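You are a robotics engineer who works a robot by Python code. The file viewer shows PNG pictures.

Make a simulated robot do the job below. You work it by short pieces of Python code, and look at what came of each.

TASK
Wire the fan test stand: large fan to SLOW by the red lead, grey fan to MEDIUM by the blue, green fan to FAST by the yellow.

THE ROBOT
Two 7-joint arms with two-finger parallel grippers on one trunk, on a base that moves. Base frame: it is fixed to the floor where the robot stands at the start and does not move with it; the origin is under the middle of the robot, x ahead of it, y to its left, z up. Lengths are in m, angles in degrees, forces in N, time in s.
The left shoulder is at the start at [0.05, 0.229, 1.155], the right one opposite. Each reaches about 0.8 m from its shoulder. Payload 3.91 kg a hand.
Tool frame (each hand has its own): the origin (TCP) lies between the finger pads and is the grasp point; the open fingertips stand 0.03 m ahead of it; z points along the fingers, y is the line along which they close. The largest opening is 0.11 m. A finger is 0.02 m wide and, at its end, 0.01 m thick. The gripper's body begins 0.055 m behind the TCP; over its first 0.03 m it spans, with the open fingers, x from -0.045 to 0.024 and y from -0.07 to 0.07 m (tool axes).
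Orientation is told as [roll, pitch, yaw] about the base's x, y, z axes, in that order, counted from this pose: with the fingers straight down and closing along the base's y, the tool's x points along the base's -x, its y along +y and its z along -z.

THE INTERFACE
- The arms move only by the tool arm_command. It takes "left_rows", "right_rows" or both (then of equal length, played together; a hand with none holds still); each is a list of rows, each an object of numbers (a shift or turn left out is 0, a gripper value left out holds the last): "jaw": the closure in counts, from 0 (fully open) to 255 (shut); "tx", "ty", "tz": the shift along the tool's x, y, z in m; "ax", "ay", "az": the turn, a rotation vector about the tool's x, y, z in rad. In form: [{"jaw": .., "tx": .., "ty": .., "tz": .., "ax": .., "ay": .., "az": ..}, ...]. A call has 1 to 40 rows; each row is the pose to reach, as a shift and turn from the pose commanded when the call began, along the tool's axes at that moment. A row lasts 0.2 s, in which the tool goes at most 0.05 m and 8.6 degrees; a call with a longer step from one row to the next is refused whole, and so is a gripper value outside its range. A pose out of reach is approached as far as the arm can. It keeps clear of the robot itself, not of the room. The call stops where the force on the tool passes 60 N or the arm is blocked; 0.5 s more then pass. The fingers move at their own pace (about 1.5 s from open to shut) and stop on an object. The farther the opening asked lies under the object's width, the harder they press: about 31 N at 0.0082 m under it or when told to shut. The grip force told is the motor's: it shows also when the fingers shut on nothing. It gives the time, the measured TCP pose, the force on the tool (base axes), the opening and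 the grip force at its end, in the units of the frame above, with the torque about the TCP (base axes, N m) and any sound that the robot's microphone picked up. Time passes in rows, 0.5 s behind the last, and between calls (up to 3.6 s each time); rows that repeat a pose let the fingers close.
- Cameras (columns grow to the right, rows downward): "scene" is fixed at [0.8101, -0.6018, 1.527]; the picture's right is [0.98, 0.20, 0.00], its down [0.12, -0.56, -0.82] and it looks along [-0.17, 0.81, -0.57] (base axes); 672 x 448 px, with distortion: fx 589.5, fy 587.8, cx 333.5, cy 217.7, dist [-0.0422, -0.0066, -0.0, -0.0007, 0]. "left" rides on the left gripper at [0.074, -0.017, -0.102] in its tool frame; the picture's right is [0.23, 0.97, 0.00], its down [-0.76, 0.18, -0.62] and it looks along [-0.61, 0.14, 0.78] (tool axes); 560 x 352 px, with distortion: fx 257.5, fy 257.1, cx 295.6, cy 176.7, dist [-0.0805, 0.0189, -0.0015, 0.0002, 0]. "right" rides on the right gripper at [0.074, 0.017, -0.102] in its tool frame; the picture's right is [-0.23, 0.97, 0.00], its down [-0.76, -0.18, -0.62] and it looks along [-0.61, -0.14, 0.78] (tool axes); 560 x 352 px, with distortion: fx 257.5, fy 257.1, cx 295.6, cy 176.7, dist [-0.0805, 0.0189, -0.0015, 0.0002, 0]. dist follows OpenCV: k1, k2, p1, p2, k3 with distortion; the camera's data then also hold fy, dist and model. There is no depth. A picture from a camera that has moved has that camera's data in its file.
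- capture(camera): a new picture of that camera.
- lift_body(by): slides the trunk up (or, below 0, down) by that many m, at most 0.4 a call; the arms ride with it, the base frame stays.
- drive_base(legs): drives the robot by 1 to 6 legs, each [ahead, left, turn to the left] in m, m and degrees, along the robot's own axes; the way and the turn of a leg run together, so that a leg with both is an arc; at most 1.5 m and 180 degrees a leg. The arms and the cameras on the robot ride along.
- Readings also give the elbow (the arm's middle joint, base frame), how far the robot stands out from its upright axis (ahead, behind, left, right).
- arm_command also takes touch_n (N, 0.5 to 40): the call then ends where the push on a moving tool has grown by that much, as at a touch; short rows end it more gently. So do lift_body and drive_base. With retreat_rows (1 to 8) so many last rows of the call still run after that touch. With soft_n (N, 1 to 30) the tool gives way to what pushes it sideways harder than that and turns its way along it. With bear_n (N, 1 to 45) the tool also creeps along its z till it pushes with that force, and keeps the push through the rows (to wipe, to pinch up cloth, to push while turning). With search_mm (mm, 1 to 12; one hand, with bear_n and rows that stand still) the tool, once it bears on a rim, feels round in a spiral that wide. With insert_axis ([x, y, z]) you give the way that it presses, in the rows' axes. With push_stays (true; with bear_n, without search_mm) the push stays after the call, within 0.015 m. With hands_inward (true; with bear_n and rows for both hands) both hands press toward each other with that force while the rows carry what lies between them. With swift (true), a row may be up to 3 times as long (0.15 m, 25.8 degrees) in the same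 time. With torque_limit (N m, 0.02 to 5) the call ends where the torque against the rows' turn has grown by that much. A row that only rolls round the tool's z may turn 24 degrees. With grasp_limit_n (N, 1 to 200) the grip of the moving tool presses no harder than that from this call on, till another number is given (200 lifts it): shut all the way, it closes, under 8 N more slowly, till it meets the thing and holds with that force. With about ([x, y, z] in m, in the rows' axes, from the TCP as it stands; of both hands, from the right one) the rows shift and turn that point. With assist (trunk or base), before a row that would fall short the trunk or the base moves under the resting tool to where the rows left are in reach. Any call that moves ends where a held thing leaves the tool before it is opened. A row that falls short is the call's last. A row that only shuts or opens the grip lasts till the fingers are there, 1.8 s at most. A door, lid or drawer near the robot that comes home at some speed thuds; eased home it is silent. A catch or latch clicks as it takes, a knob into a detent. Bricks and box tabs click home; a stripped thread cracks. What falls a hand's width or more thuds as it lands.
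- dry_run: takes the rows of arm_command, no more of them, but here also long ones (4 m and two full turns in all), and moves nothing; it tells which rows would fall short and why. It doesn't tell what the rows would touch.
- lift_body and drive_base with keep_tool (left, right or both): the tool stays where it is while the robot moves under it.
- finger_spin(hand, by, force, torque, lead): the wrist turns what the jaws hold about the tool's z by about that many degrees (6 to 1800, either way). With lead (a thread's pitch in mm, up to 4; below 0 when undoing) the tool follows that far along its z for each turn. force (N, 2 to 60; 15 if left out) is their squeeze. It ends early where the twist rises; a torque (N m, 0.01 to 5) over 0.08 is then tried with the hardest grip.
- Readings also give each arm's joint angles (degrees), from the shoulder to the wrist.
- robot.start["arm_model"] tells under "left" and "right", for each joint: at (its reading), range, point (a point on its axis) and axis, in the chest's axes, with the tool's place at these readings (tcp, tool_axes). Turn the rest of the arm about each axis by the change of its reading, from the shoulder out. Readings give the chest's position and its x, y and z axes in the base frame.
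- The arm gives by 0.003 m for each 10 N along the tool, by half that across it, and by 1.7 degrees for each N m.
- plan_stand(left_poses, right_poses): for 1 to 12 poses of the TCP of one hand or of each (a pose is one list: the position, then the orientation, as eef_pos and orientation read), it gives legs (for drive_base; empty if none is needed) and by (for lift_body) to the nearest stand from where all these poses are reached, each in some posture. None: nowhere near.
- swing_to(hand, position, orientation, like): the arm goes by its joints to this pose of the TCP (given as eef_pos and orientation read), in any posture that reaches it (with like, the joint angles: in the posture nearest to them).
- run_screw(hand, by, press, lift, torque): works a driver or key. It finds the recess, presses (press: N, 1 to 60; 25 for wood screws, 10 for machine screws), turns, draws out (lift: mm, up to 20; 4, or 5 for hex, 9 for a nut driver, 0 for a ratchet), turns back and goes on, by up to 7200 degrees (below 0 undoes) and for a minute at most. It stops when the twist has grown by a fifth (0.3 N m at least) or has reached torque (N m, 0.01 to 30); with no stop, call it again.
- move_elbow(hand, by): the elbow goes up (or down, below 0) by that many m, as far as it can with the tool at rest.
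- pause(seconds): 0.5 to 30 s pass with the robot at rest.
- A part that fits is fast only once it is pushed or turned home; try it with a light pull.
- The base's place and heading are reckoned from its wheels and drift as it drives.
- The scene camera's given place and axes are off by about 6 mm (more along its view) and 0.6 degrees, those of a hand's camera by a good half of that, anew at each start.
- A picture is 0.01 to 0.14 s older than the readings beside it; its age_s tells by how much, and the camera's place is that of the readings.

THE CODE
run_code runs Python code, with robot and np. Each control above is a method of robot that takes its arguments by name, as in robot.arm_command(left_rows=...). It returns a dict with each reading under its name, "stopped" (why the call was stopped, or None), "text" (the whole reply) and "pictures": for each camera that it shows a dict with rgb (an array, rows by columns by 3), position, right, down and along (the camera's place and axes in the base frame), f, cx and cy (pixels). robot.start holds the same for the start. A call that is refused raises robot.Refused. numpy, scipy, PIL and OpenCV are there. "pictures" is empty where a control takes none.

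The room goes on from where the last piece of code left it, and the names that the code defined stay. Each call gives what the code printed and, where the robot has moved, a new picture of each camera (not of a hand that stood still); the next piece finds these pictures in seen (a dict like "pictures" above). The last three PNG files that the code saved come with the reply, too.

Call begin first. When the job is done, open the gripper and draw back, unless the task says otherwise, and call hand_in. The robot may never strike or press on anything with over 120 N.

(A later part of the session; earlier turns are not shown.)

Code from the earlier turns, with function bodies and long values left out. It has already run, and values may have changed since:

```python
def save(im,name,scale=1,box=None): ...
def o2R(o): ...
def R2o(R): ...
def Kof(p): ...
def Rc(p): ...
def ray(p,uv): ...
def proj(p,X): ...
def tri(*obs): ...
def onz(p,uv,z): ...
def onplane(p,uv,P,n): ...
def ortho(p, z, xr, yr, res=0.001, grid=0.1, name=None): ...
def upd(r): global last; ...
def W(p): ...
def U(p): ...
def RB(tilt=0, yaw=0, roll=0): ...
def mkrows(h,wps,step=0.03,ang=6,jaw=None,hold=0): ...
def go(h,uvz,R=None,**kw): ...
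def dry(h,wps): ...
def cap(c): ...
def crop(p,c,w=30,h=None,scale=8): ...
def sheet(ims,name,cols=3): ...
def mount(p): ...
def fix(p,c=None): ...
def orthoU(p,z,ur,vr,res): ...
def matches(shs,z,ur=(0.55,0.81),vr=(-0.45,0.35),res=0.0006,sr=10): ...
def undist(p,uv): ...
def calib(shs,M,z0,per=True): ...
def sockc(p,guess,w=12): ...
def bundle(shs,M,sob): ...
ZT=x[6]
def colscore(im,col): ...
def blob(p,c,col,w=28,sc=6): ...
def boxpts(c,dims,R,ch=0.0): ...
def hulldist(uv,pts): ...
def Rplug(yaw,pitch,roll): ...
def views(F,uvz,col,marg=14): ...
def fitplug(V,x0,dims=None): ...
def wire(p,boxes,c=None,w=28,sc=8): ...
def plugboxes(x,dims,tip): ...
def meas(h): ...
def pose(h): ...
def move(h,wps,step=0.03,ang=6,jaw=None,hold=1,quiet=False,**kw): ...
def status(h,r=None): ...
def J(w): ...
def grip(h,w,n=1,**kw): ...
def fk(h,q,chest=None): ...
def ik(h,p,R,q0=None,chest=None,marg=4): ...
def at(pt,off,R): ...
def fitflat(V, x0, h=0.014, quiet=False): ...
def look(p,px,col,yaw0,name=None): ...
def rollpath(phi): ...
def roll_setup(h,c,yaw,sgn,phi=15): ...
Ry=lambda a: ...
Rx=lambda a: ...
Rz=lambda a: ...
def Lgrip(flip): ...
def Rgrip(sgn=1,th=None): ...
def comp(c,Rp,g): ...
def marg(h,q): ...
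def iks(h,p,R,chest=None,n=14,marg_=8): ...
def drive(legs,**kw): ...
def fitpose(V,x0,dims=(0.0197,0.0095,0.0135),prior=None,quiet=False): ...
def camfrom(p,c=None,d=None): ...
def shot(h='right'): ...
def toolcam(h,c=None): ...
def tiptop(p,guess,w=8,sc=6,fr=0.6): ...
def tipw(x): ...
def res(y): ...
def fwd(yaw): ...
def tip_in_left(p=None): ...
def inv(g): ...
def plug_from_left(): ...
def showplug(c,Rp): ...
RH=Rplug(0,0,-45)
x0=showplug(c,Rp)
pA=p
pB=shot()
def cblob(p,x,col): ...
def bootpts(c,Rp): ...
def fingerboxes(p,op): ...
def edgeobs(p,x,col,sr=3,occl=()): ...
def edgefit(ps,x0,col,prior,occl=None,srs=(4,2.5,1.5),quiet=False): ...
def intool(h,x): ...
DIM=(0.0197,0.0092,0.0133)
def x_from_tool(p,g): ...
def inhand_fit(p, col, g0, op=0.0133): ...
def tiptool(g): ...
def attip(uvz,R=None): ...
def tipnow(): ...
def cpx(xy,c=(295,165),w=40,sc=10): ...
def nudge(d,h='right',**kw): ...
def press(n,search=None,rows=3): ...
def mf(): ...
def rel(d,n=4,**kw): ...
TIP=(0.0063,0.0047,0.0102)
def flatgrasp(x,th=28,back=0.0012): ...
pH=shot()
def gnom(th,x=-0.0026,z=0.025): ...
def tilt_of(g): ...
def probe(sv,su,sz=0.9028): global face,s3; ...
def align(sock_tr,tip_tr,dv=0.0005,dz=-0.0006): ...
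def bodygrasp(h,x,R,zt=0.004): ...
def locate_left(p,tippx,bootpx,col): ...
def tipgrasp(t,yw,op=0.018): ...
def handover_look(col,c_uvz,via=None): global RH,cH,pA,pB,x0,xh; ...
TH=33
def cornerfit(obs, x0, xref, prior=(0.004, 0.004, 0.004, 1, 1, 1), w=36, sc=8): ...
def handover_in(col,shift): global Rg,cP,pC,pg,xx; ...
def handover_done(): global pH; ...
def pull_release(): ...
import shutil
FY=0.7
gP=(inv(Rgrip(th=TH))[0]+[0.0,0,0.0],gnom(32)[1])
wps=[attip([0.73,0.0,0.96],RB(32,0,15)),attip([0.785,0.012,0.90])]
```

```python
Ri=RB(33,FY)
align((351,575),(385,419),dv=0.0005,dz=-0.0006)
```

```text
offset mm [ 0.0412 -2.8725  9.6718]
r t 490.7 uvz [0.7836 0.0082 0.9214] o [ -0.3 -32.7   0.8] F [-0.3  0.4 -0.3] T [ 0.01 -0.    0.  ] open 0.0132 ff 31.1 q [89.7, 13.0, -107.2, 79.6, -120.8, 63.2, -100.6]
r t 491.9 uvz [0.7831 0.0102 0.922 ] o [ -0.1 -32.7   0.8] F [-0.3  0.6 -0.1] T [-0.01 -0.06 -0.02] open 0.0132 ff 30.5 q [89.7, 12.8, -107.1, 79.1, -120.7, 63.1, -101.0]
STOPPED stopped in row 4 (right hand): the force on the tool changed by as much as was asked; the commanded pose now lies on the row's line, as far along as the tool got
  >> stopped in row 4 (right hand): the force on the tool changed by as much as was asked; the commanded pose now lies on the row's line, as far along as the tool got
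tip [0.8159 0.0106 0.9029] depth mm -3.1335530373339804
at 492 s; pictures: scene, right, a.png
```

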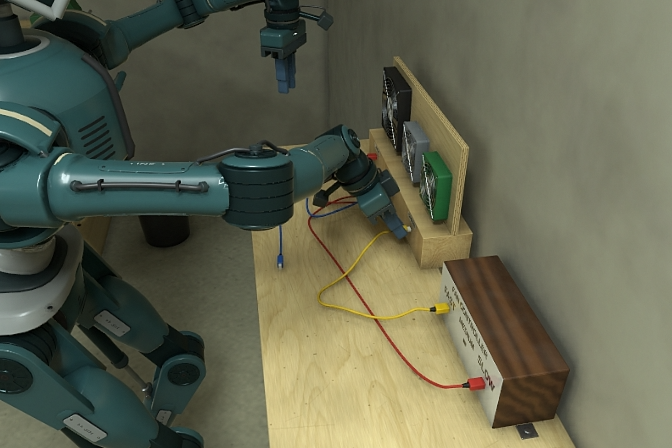

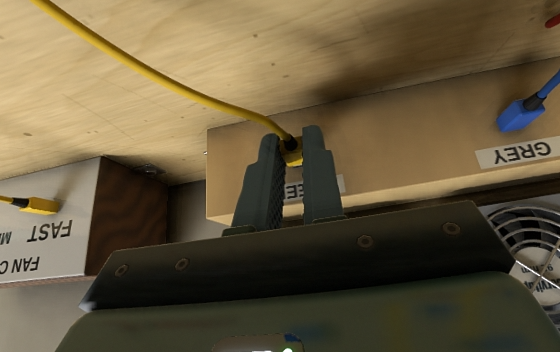

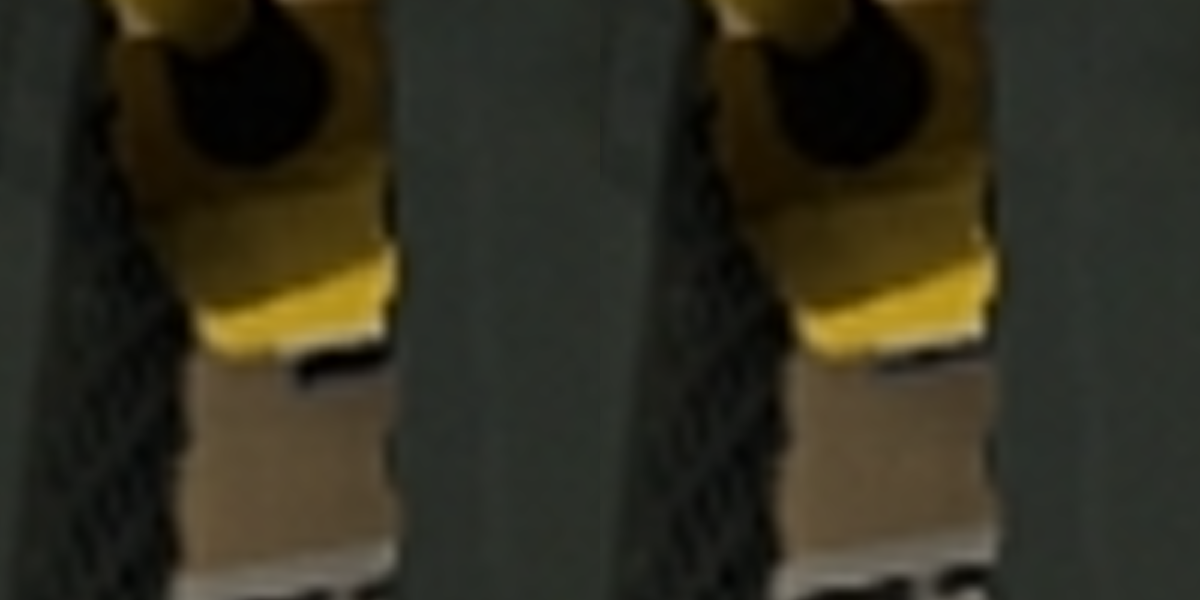

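```python
nudge([-0.0005,0.0007,0.0],hold=2)
r=press(12,2)
if 'snap' in r['text']:
    a,b=pull_release()
    sheet([crop(a,(295,155),30,30,8),crop(b,(295,155),30,30,8),crop(cap('scene'),(405,232),30,30,8)],'a.png',3)
else:
    save(crop(shot(),(295,160),30,30,10),'a.png')
```

```text
r t 492.6 uvz [0.7831 0.0101 0.922 ] o [ -0.1 -32.7   0.8] F [-0.8 -0.6 -0.3] T [-0.02 -0.    0.03] open 0.0132 ff 31.1 q [89.7, 12.8, -107.1, 79.0, -120.6, 63.1, -101.0]
r t 496.4 uvz [0.793  0.0092 0.9222] o [ -0.5 -30.7   1.2] F [-1.2 -1.1  1.6] T [-0.03 -0.03 -0.02] open 0.0132 ff 30.8 q [89.4, 11.6, -106.3, 75.1, -117.2, 62.9, -105.4]
STOPPED stopped in row 3 (right hand): it sank and bears again, or is held from two sides; the commanded pose is now the measured one
  >> the right tool went since the first touch: [0.0056, 0.0022, 0.0007]
  >> heard: snap
  >> stopped in row 3 (right hand): it sank and bears again, or is held from two sides; the commanded pose is now the measured one
tip [0.8251 0.0096 0.902 ] depth mm 6.1
[ 0.1 -0.8  1.9] [0.7929 0.0093 0.9222] None []
[ 0.6 -0.3  2.3] [0.7929 0.0093 0.9221] None []
[ 0.3 -0.5  2.5] [0.7929 0.0093 0.9221] None []
[2.8 0.3 0.6] [0.7929 0.0093 0.9222] None []
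held True
[ 0.9 -0.2  2.6] [0.7929 0.0093 0.9221] None []
[-2.2  0.   0.5] [0.793  0.0092 0.9223] None []
[-4.9 -0.3  2.1] [0.793  0.0092 0.9223] None []
[-2.  -0.6  1.5] [0.793  0.0092 0.9222] None []
r t 504.6 uvz [0.7937 0.0103 0.9229] o [ -0.5 -30.7   1.1] F [-0.3  0.1  0.3] T [0.01 0.01 0.  ] open 0.0298 ff 0.0 q [89.3, 11.6, -106.3, 75.0, -117.2, 62.8, -105.5]
r t 507.6 uvz [ 0.7387 -0.0102  0.9835] o [ -0.2 -14.8  -0.1] F [-0.7  0.8 -0.6] T [-0.01  0.05  0.  ] open 0.0699 ff 0.0 q [95.5, 17.2, -99.6, 81.9, -97.4, 77.0, -112.7]
at 508 s; pictures: scene, right, a.png
```

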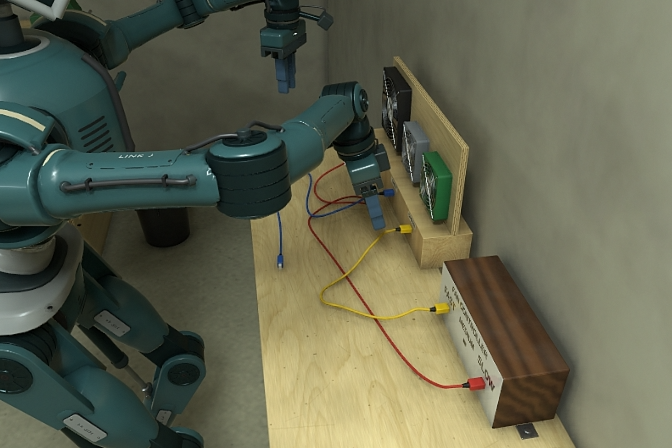

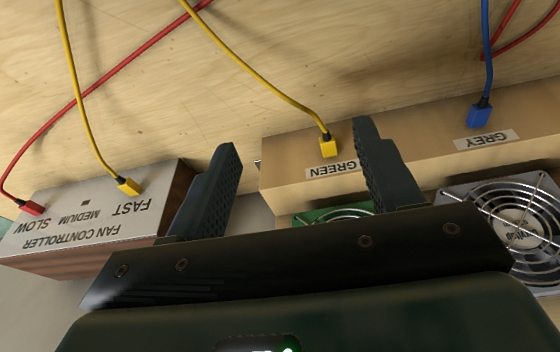

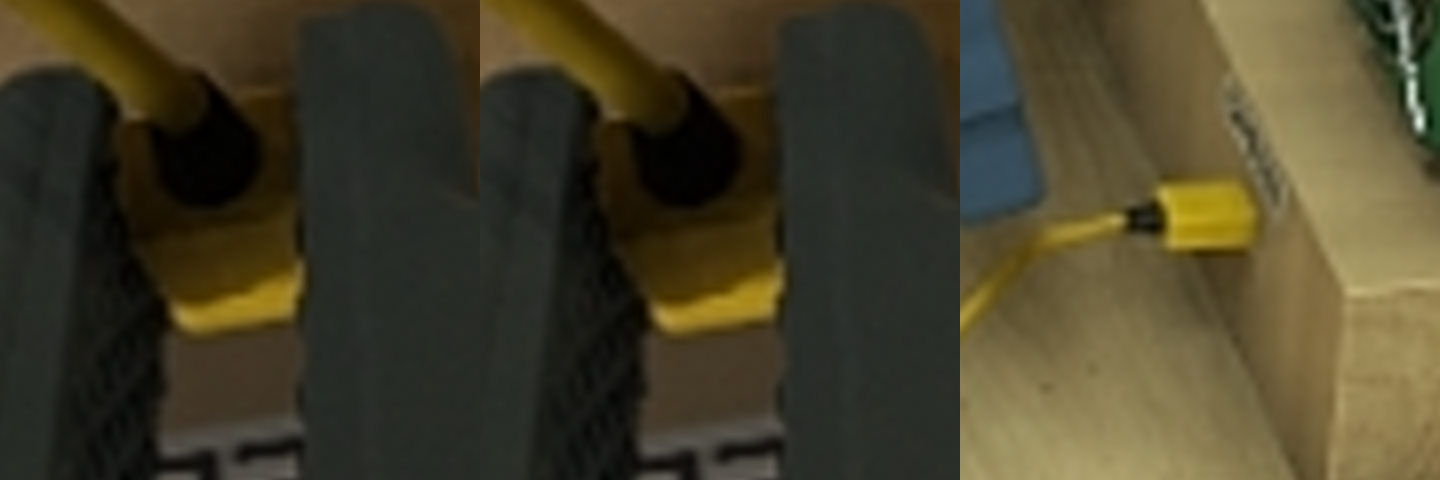

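```python
go('right',[0.68,-0.12,1.03],RB(20,0),quiet=True);go('right',[0.62,-0.34,1.06],RB(25,0),quiet=True)
wps=[(W([0.60,0.08,1.02]),RB(0,100)),(W([0.575,-0.028,0.925]),RB(0,85))];dry('left',wps);move('left',wps,jaw=J(0.05))
p=shot('left');save(p,'a.png',3,(170,20,450,230))
```

```text
every row is in reach
l t 514.5 uvz [ 0.5751 -0.0298  0.9264] o [-0.2 -0.2 85. ] F [0.3 1.  0. ] T [-0.01  0.03  0.03] open 0.0501 ff 0.1 q [80.8, 5.2, -90.7, 93.5, -99.4, 89.3, -7.5]
at 515 s; pictures: scene, right, left, a.png
```

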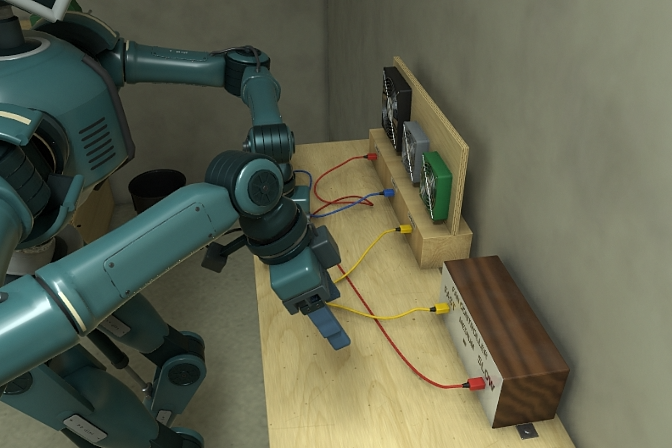

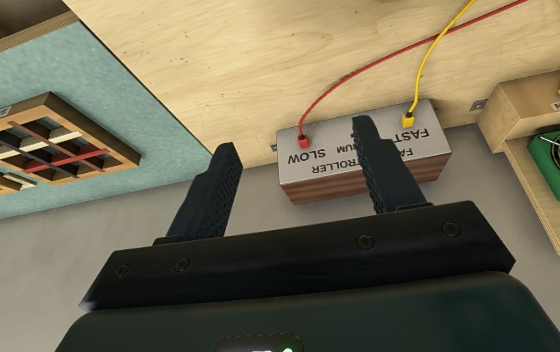

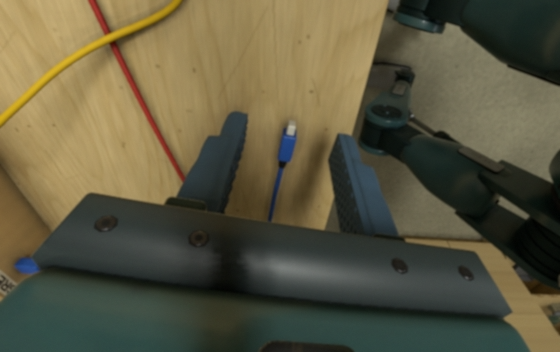

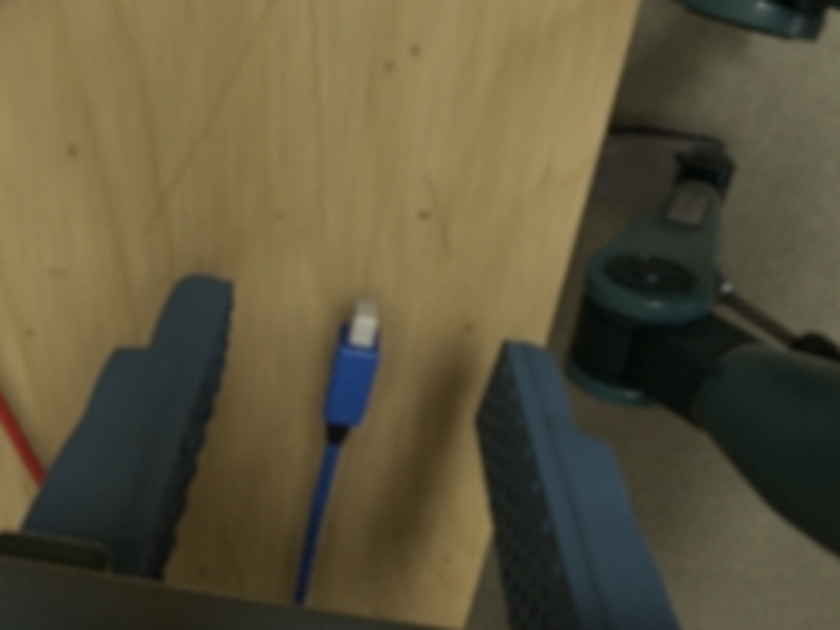

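```python
t,yw,x=locate_left(p,(291,130),(281.7,166.5),'blue')
shutil.copy('a.png','b.png')
op=tipgrasp(t,yw)
assert 0.003<op<0.0055
nudge([0,0,0.04],'left',step=0.01,quiet=True)
go('left',[0.60,-0.03,0.98],RB(0,100),step=0.012)
drive([[0.0,-0.13,0]]);status('left');sa=cap('scene')
drive([[0.0,-0.11,0]]);status('left')
```

```text
tip [ 0.5736 -0.0203  0.8722] yaw -94.39779359614377 c [ 0.5746 -0.0073  0.8722]
edgefit pts [50] med 0.3 [  0.5747  -0.0058   0.8675 -95.1025   0.0024   0.1015]
l t 519.0 uvz [ 0.5738 -0.0288  0.8908] o [-0.1 -0.1 85.4] F [0.2 0.2 0.7] T [-0.01  0.01 -0.01] open 0.0187 ff 0.5 q [77.6, 5.2, -93.6, 92.5, -102.7, 86.0, -7.3]
STOPPED stopped in row 8 (left hand): the force on the tool changed by as much as was asked; the commanded pose now lies on the row's line, as far along as the tool got
  >> stopped in row 8 (left hand): the force on the tool changed by as much as was asked; the commanded pose now lies on the row's line, as far along as the tool got
l t 520.6 uvz [ 0.5725 -0.0276  0.8914] o [-0.1  0.4 86.2] F [-0.2  0.2 -0.4] T [-0.   -0.01 -0.02] open 0.0039 ff 28.7 q [77.5, 5.7, -93.4, 93.1, -102.7, 85.8, -6.6]
l t 523.5 uvz [ 0.6001 -0.0279  0.9799] o [ 0.   0.  99.8] F [ 0.5 -0.5  0.5] T [-0.01 -0.03 -0.02] open 0.0039 ff 28.1 q [85.5, 4.6, -85.6, 89.3, -94.5, 93.9, 3.2]
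stopped None base [ 0.1899 -0.1075  0.    ] 22.1 chest [ 0.192  -0.1057  1.1744]
l t 525.4 uvz [ 0.602  -0.1588  0.9787] o [ 0.   0.1 99.9] F [-0.1 -0.3 -0.4] T [-0.01 -0.02  0.05] open 0.0039 ff 28.6 q [85.5, 4.6, -85.6, 89.3, -94.5, 93.9, 3.2]
stopped None base [ 0.1966 -0.2164  0.    ] 22.1 chest [ 0.1933 -0.2159  1.174 ]
l t 527.2 uvz [ 0.6046 -0.2703  0.9801] o [ 0.   0.  99.9] F [-1.   0.1 -0.7] T [-0.01  0.    0.02] open 0.0039 ff 27.9 q [85.5, 4.6, -85.6, 89.3, -94.5, 93.9, 3.2]
at 527 s; pictures: scene, right, left, b.png, a.png
```

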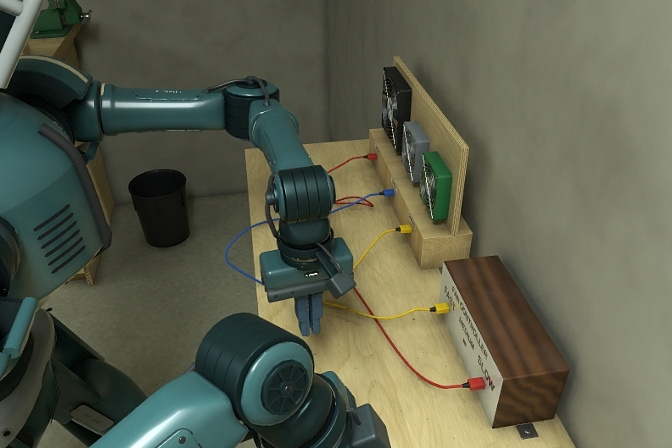

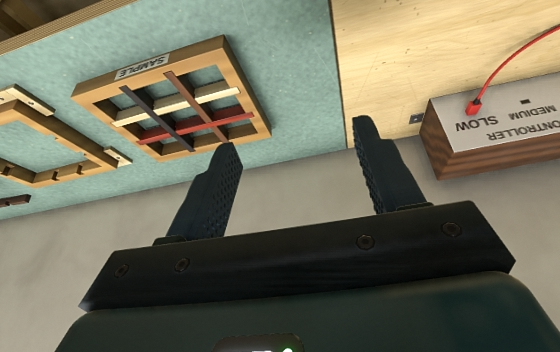

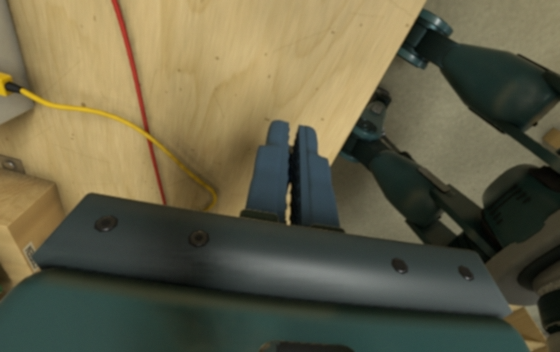

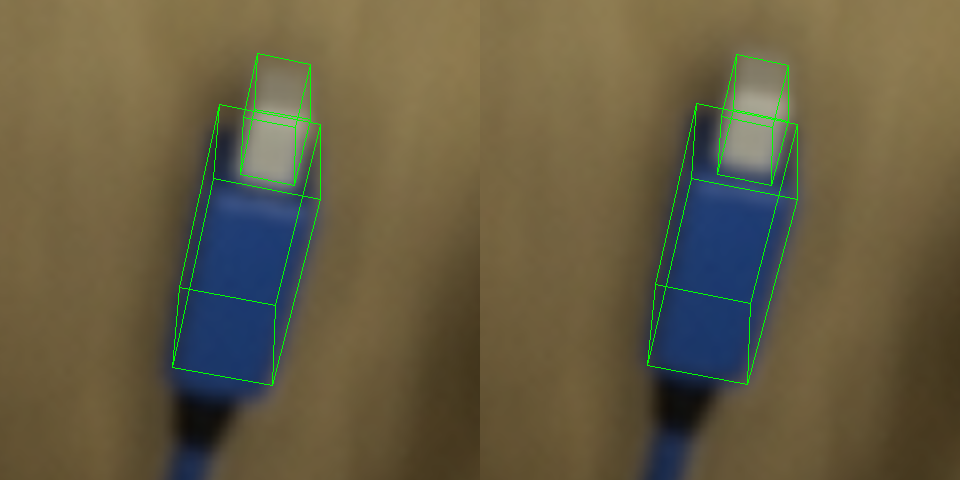

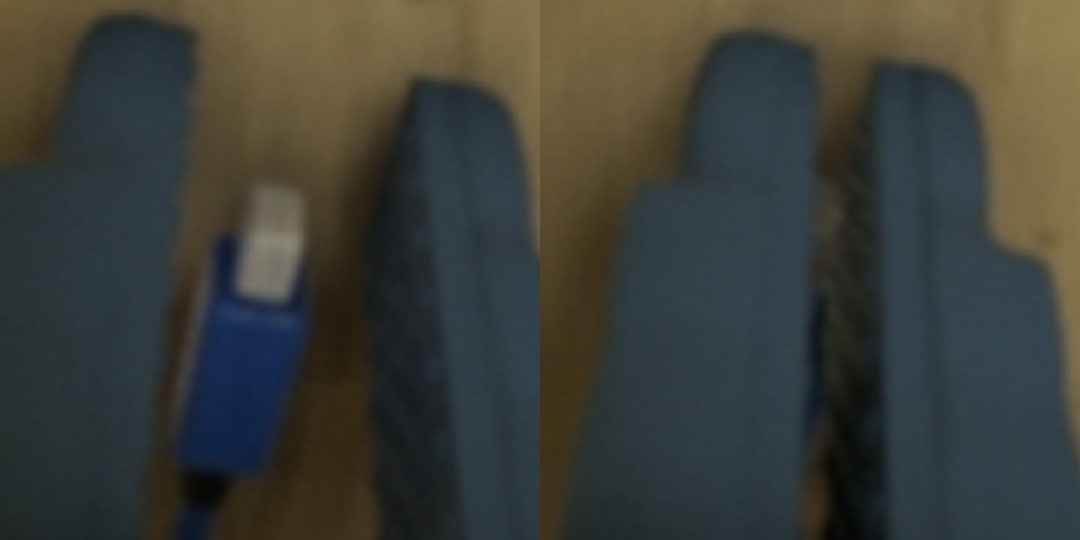

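```python
handover_look('blue',[0.675,-0.26,0.97],[comp(W([0.65,-0.27,0.96]),Rplug(-45,0,-10),Lgrip(1))])
xh=showplug(W(x0[:3])+RH@[0.0,-0.0015,0.0005],Rplug(*x0[3:]))
sheet([wire(q,plugboxes(xh,DIM,TIP),w=36) for q in (pA,pB)],'b.png',2)
```

```text
every row is in reach
l t 531.6 uvz [ 0.6963 -0.2424  0.9869] o [  45.3    0.  -179.8] F [0.4 0.4 0.3] T [ 0.   -0.05  0.01] open 0.0039 ff 28.7 q [67.4, 23.2, -66.7, 85.6, -85.2, 64.4, 51.4]
every row is in reach
r t 535.3 uvz [ 0.6579 -0.3044  1.0138] o [ 45.9 -10.8 -10.8] F [-0.2 -0.7  0.1] T [0.02 0.   0.01] open 0.0396 ff 0.0 q [89.9, 55.2, -96.3, 114.8, -83.1, 38.0, -117.9]
r t 536.3 uvz [ 0.6428 -0.2908  1.0003] o [ 49.8 -22.6 -24.5] F [ 0.9  0.9 -0.1] T [-0.   -0.03  0.01] open 0.0396 ff 0.0 q [89.6, 55.4, -100.8, 128.9, -134.8, 37.5, -70.0]
edgefit pts [71, 70] med 0.51 [  0.6718  -0.2616   0.9732  -0.7227   0.2182 -44.0258]
shift in plug frame mm [-3.1188 -3.5104  1.1143]
at 536 s; pictures: scene, right, left, a.png, b.png
```

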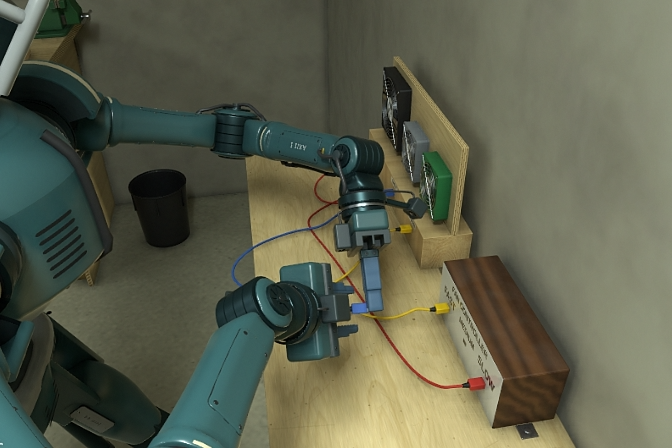

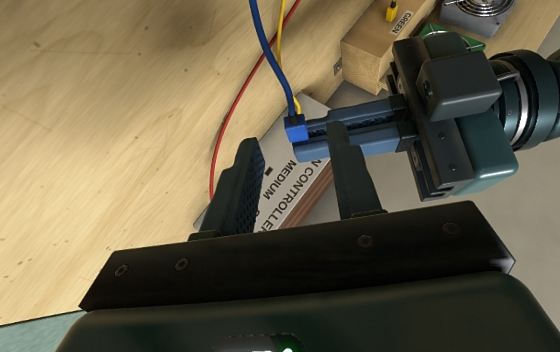

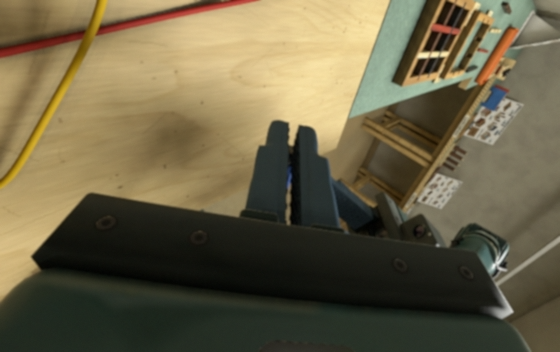

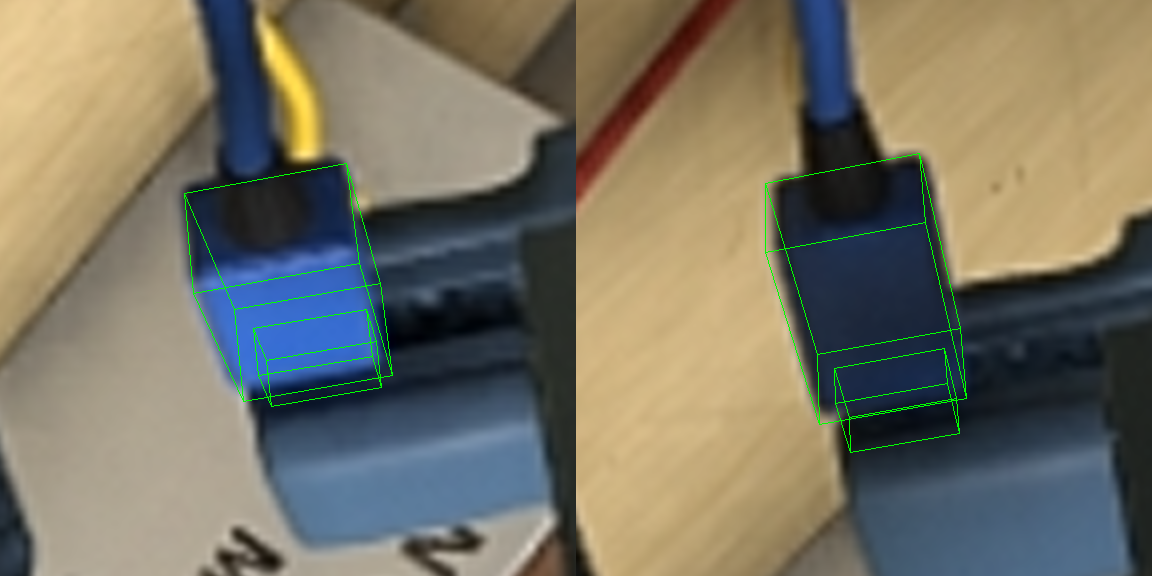

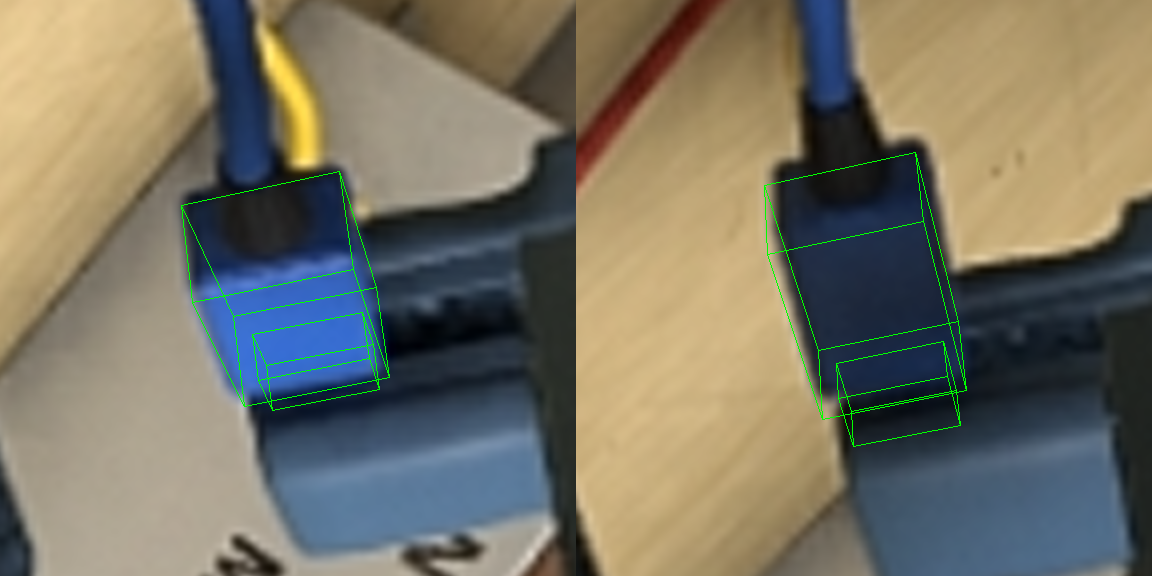

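```python
handover_in('blue',[-0.0008,-0.0013,0.0007])
```

```text
r t 539.1 uvz [ 0.6587 -0.2732  0.9844] o [ 50.2 -22.6 -24.7] F [ 0.3 -0.3 -0.1] T [-0.02 -0.02 -0.02] open 0.0278 ff 0.1 q [86.1, 50.9, -100.0, 124.5, -138.7, 37.1, -67.9]
at 539 s; pictures: scene, right, a.png
```

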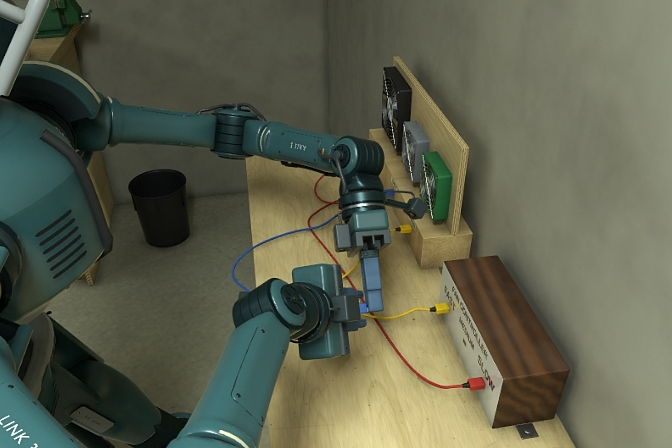

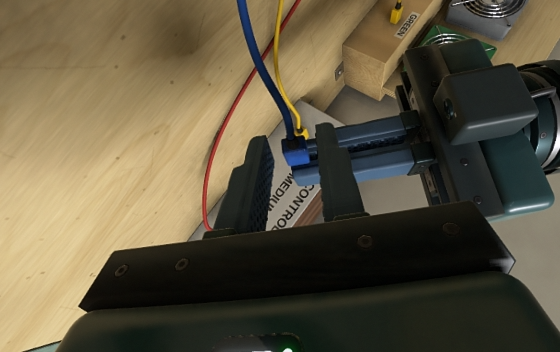

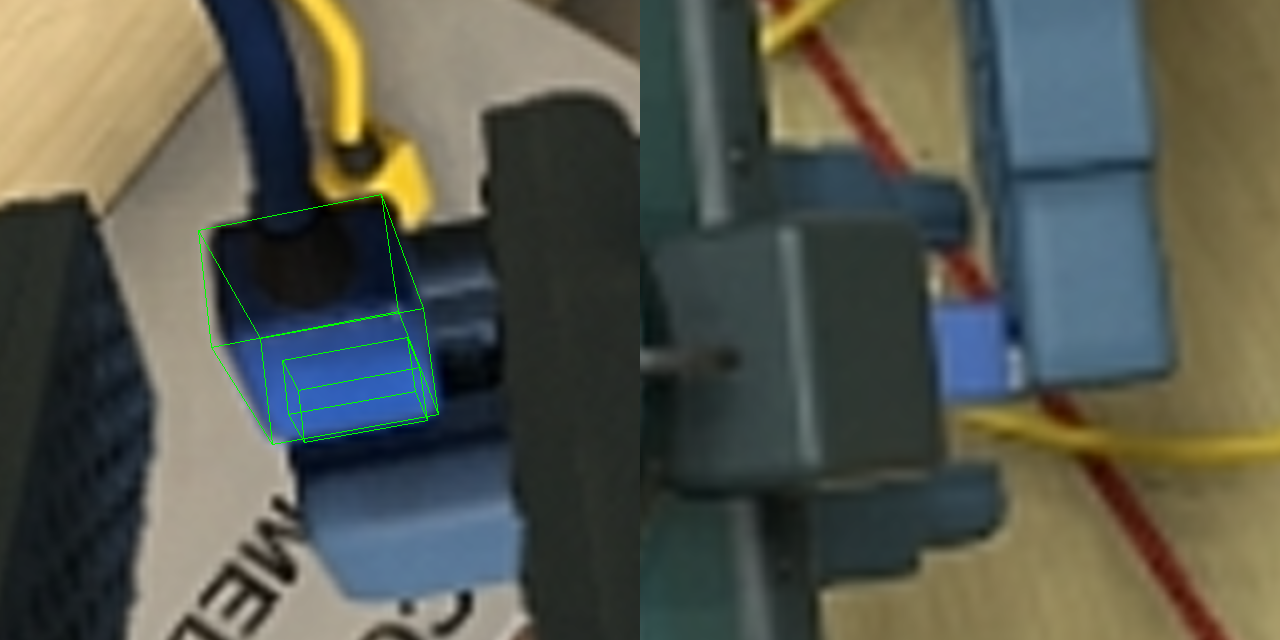

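```python
handover_done()
FY=1.1;nrm=W(fwd(FY))
gP=(inv(Rgrip(th=TH))[0]+[0.0003,0,0.0],gnom(32)[1]);Ri=RB(32,FY)
save(wire(pH,plugboxes(x_from_tool(pH,gP),DIM,TIP),c=(295,150),w=30,sc=14),'a.png')
wps=[(W([0.62,0.06,1.10]),RB(0,150))];dry('left',wps);move('left',wps)
wps=[attip([0.73,-0.27,0.965],RB(32,0,15)),attip([0.785,-0.272,0.925]),attip([0.795,-0.272,0.905])];dry('right',wps);move('right',wps,step=0.012,ang=4);s2=shot()
save(s2,'b.png',2)
```

```text
r t 540.1 uvz [ 0.6587 -0.2734  0.9849] o [ 50.2 -22.6 -24.8] F [0.9 0.3 0.1] T [-0.03  0.02 -0.02] open 0.0129 ff 31.3 q [86.1, 50.9, -100.0, 124.6, -138.6, 37.2, -67.9]
l t 540.1 uvz [ 0.6962 -0.2425  0.9866] o [  45.3    0.1 -179.9] F [ 0.4  1.3 -0.3] T [ 0.02 -0.03  0.04] open 0.0039 ff 28.5 q [68.2, 23.2, -66.5, 85.8, -85.0, 64.9, 52.0]
l t 540.7 uvz [ 0.6949 -0.243   0.988 ] o [  45.3    0.1 -179.9] F [0.1 0.5 0.2] T [-0.02  0.02  0.  ] open 0.0196 ff 0.1 q [68.2, 23.1, -66.6, 85.8, -85.1, 64.9, 52.1]
every row is in reach
l t 545.9 uvz [0.6197 0.0587 1.1016] o [ -0.2  -0.1 150.1] F [-1.2 -0.2 -0.7] T [0. 0. 0.] open 0.0196 ff 0.0 q [95.1, 56.1, -74.1, 105.4, -81.8, 108.7, 19.9]
every row is in reach
r t 549.5 uvz [ 0.7615 -0.2726  0.9247] o [  0.2 -31.8   0.9] F [-0.3  0.   0.5] T [-0.03  0.02 -0.01] open 0.0129 ff 30.9 q [95.0, 20.9, -112.5, 91.3, -119.7, 61.1, -96.5]
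at 549 s; pictures: scene, right, left, a.png, b.png
```

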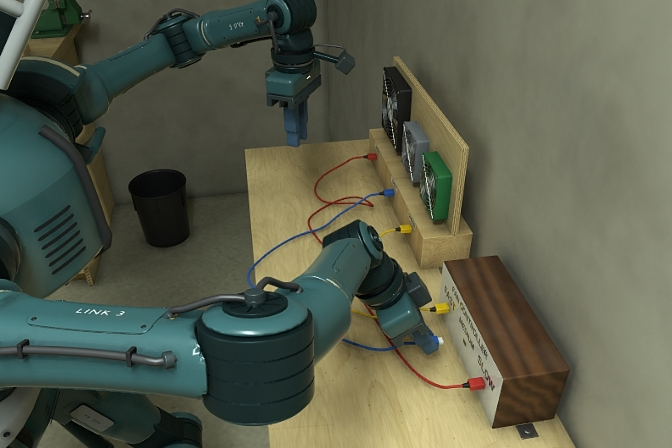

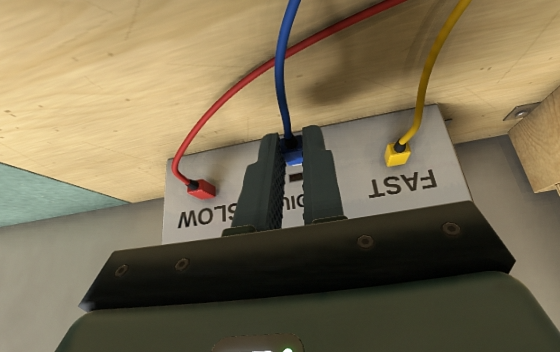

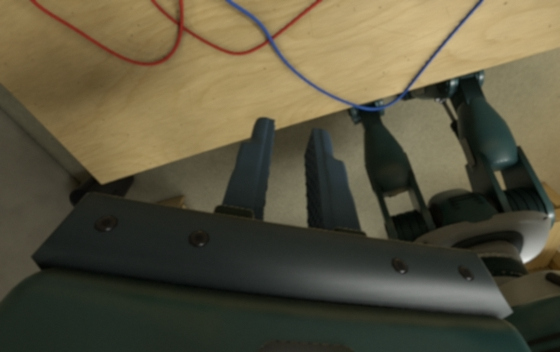

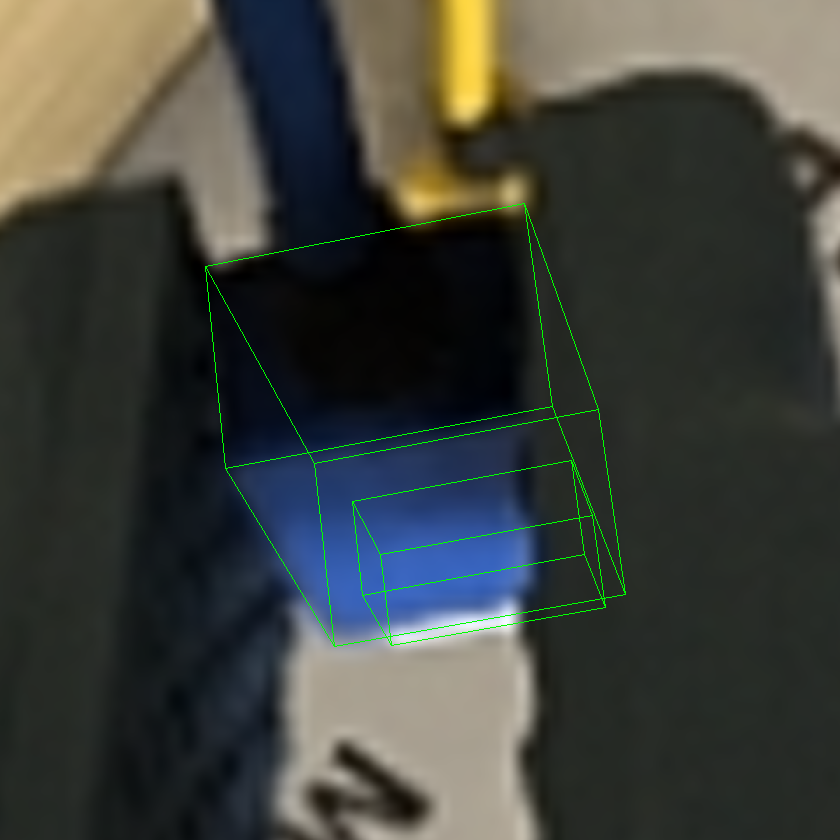

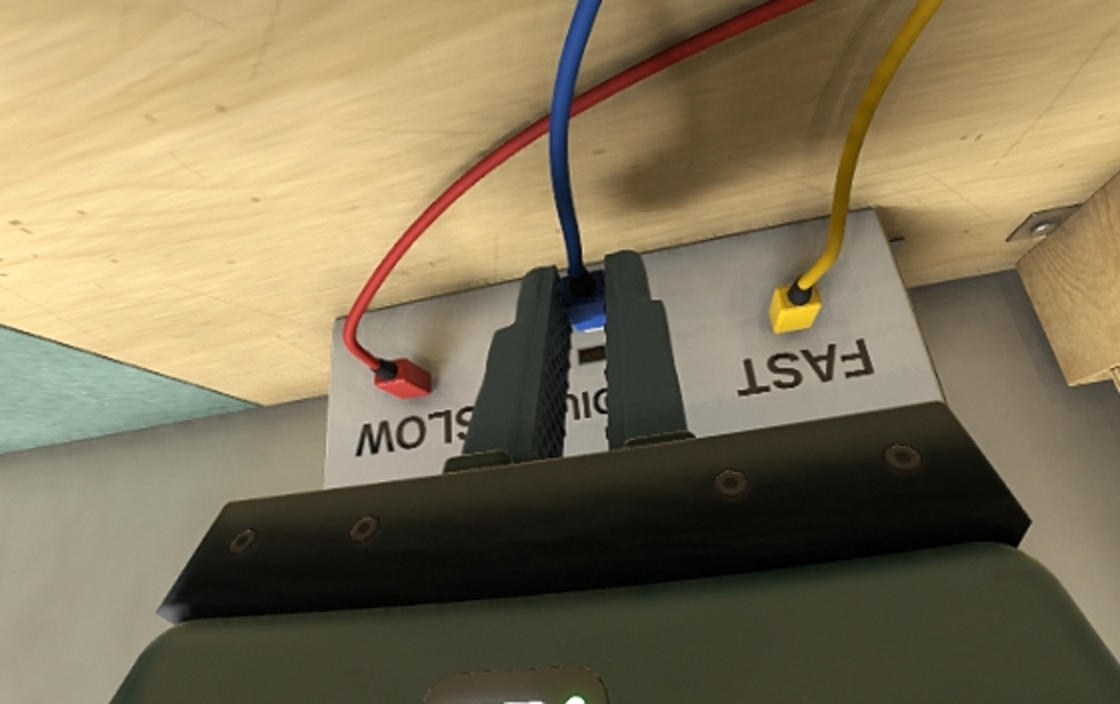

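```python
m=U(onz(s2,(289.3,178.3),0.9028));print(m,'base edge',[U(onz(s2,q,ZT)) for q in [(168,159),(240,144),(340,123),(436,104)]])
probe(m[1]+0.0056,m[0]-0.001);
```

```text
[ 0.8292 -0.2855  0.9028] base edge [array([ 0.8359, -0.3999,  0.8609]), array([ 0.8347, -0.3271,  0.8609]), array([ 0.8316, -0.2382,  0.8609]), array([ 0.8292, -0.1601,  0.8609])]
r t 550.6 uvz [ 0.7872 -0.2772  0.9129] o [  0.2 -31.8   0.9] F [-0.3  0.2 -0.5] T [-0.   -0.03 -0.04] open 0.0129 ff 31.1 q [93.0, 19.4, -112.5, 84.3, -118.4, 58.0, -101.2]
r t 552.8 uvz [ 0.7938 -0.2761  0.9133] o [  0.3 -31.9   0.9] F [-1.   0.3  0.2] T [0.   0.01 0.02] open 0.0129 ff 31.3 q [92.9, 19.0, -112.3, 82.9, -117.9, 57.7, -102.1]
STOPPED stopped in row 8 (right hand): the force on the tool changed by as much as was asked; the commanded pose now lies on the row's line, as far along as the tool got
  >> stopped in row 8 (right hand): the force on the tool changed by as much as was asked; the commanded pose now lies on the row's line, as far along as the tool got
tip [ 0.826  -0.2754  0.8936]
at 553 s; pictures: scene, right, a.png
```

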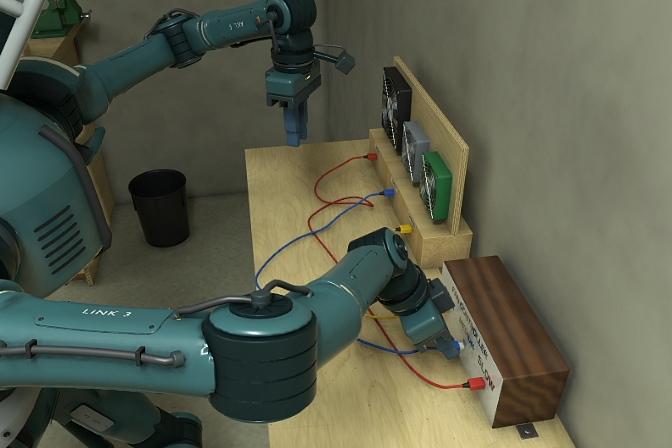

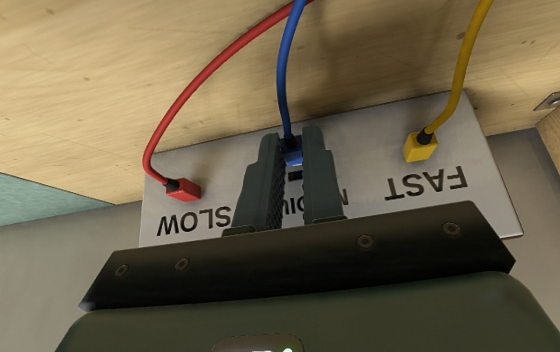

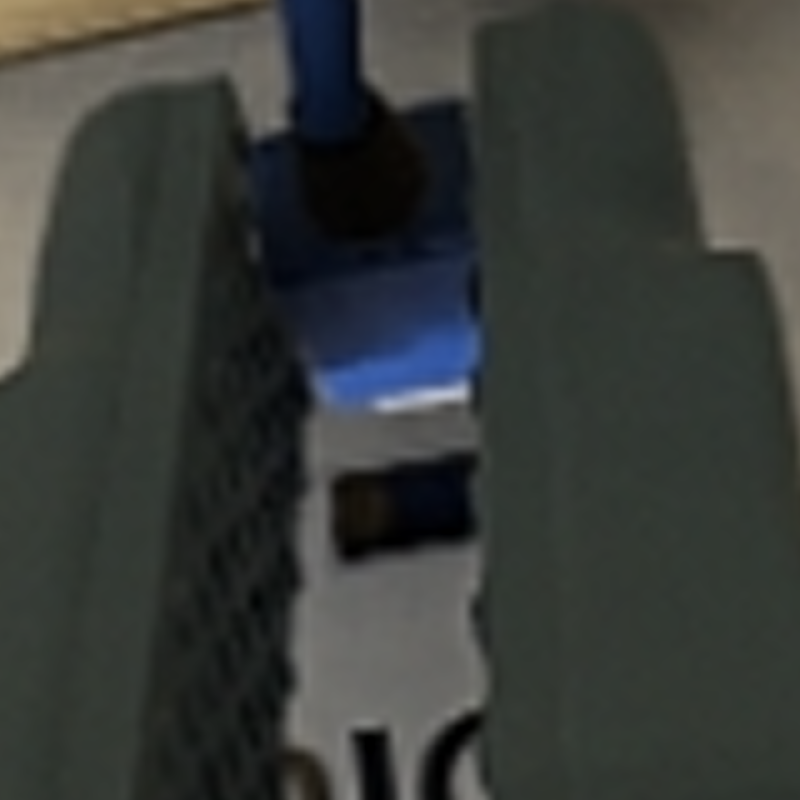

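```python
FY=1.3;nrm=W(fwd(FY));Ri=RB(31.5,FY)
align((339,564),(382,413),dv=0.0005,dz=-0.0005)
```

```text
offset mm [ 0.0904 -3.4831  9.3977]
r t 554.0 uvz [ 0.7903 -0.2798  0.9234] o [ -0.1 -31.6   1.4] F [-0.5  0.4  0.8] T [-0.02  0.02  0.01] open 0.0129 ff 31.4 q [94.1, 19.9, -112.0, 84.3, -116.8, 58.7, -103.1]
r t 555.2 uvz [ 0.7922 -0.2814  0.9223] o [ -0.2 -31.6   1.4] F [ 0.3  0.2 -0.3] T [ 0.    0.01 -0.02] open 0.0129 ff 31.3 q [94.0, 19.8, -112.0, 83.9, -116.7, 58.6, -103.4]
STOPPED stopped in row 4 (right hand): the force on the tool changed by as much as was asked; the commanded pose now lies on the row's line, as far along as the tool got
  >> stopped in row 4 (right hand): the force on the tool changed by as much as was asked; the commanded pose now lies on the row's line, as far along as the tool got
tip [ 0.8243 -0.2807  0.9024] depth mm -1.701097382244443
at 555 s; pictures: scene, right, a.png
```

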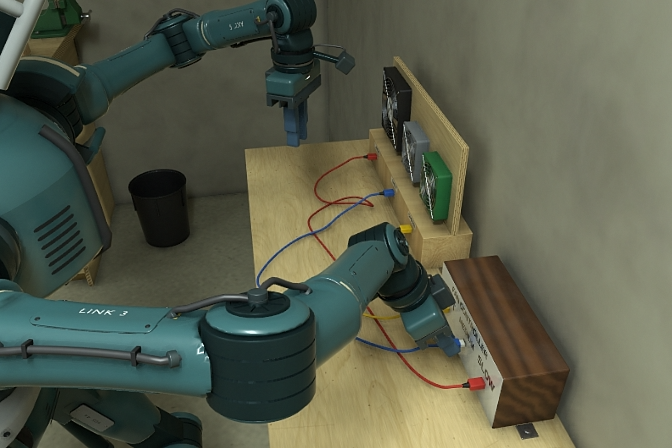

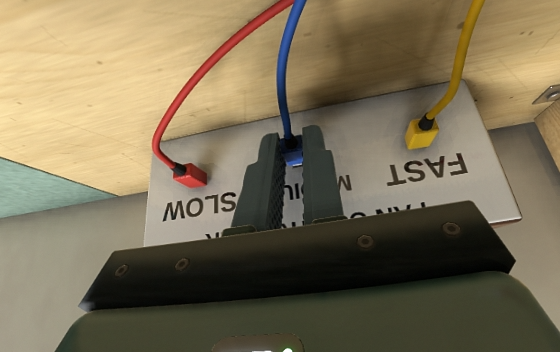

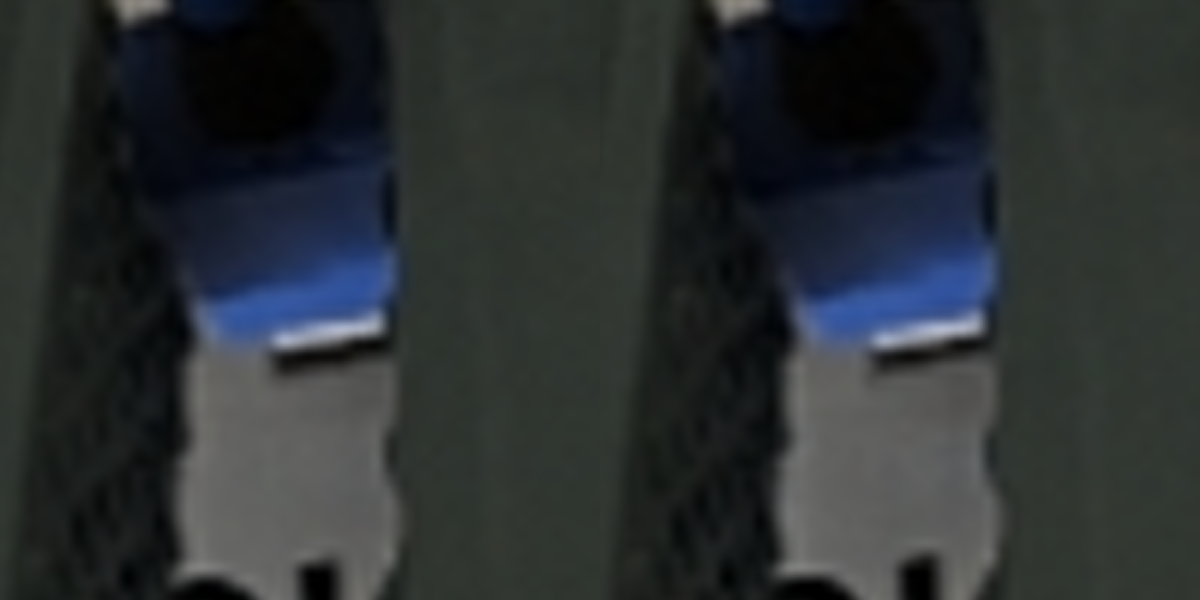

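```python
nudge([0,0.0002,0.0002],hold=2)
r=press(12,2)
if 'snap' in r['text']:
    a,b=pull_release()
    sheet([crop(a,(295,155),30,30,8),crop(b,(295,155),30,30,8),crop(cap('scene'),(458,345),30,30,8)],'a.png',3)
else:
    save(crop(shot(),(295,160),30,30,10),'a.png')
```

```text
r t 555.9 uvz [ 0.7922 -0.2814  0.9224] o [ -0.1 -31.6   1.4] F [ 0.1 -0.   1.1] T [ 0.    0.   -0.01] open 0.0129 ff 30.8 q [94.0, 19.8, -111.9, 83.9, -116.7, 58.6, -103.4]
r t 559.4 uvz [ 0.8009 -0.279   0.9243] o [ -0.7 -29.1   1.7] F [-3.7  0.   1.8] T [-0.02 -0.   -0.02] open 0.0129 ff 31.3 q [93.6, 18.1, -110.9, 79.1, -111.8, 59.3, -108.8]
STOPPED stopped in row 3 (right hand): it sank and bears again, or is held from two sides; the commanded pose is now the measured one
  >> the right tool went since the first touch: [0.0056, 0.003, 0.0011]
  >> heard: snap
  >> stopped in row 3 (right hand): it sank and bears again, or is held from two sides; the commanded pose is now the measured one
tip [ 0.8322 -0.2784  0.903 ] depth mm 6.2
[-3.4 -0.7  1.9] [ 0.8009 -0.279   0.9243] None []
[-0.4 -0.4  1.9] [ 0.8009 -0.279   0.9242] None []
[ 0.6 -0.   2.5] [ 0.8009 -0.279   0.9242] None []
[ 0.4 -0.1  2.6] [ 0.8009 -0.279   0.9242] None []
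[ 3.  -0.3  1.7] [ 0.8009 -0.279   0.9242] None []
held True
[ 0.4 -0.3  2.6] [ 0.8009 -0.279   0.9242] None []
[-1.8  0.1  0.7] [ 0.801  -0.2791  0.9244] None []
[-2.3  0.   0.6] [ 0.801  -0.279   0.9244] None []
[-4.4 -0.5  0.8] [ 0.801  -0.279   0.9244] None []
[-2.7 -0.3  2. ] [ 0.801  -0.2791  0.9243] None []
r t 569.2 uvz [ 0.8021 -0.2792  0.924 ] o [ -0.7 -29.2   1.8] F [0.3 0.1 0.2] T [ 0.01  0.01 -0.03] open 0.0299 ff 0.1 q [93.5, 18.1, -110.9, 78.9, -111.9, 59.2, -108.9]
r t 572.3 uvz [ 0.7469 -0.2997  0.9849] o [  0.3 -14.8  -0.2] F [ 0.6 -0.8  0.4] T [ 0.02 -0.01  0.01] open 0.0701 ff 0.1 q [100.0, 24.2, -105.0, 86.1, -93.3, 72.9, -115.8]
at 572 s; pictures: scene, right, a.png
```

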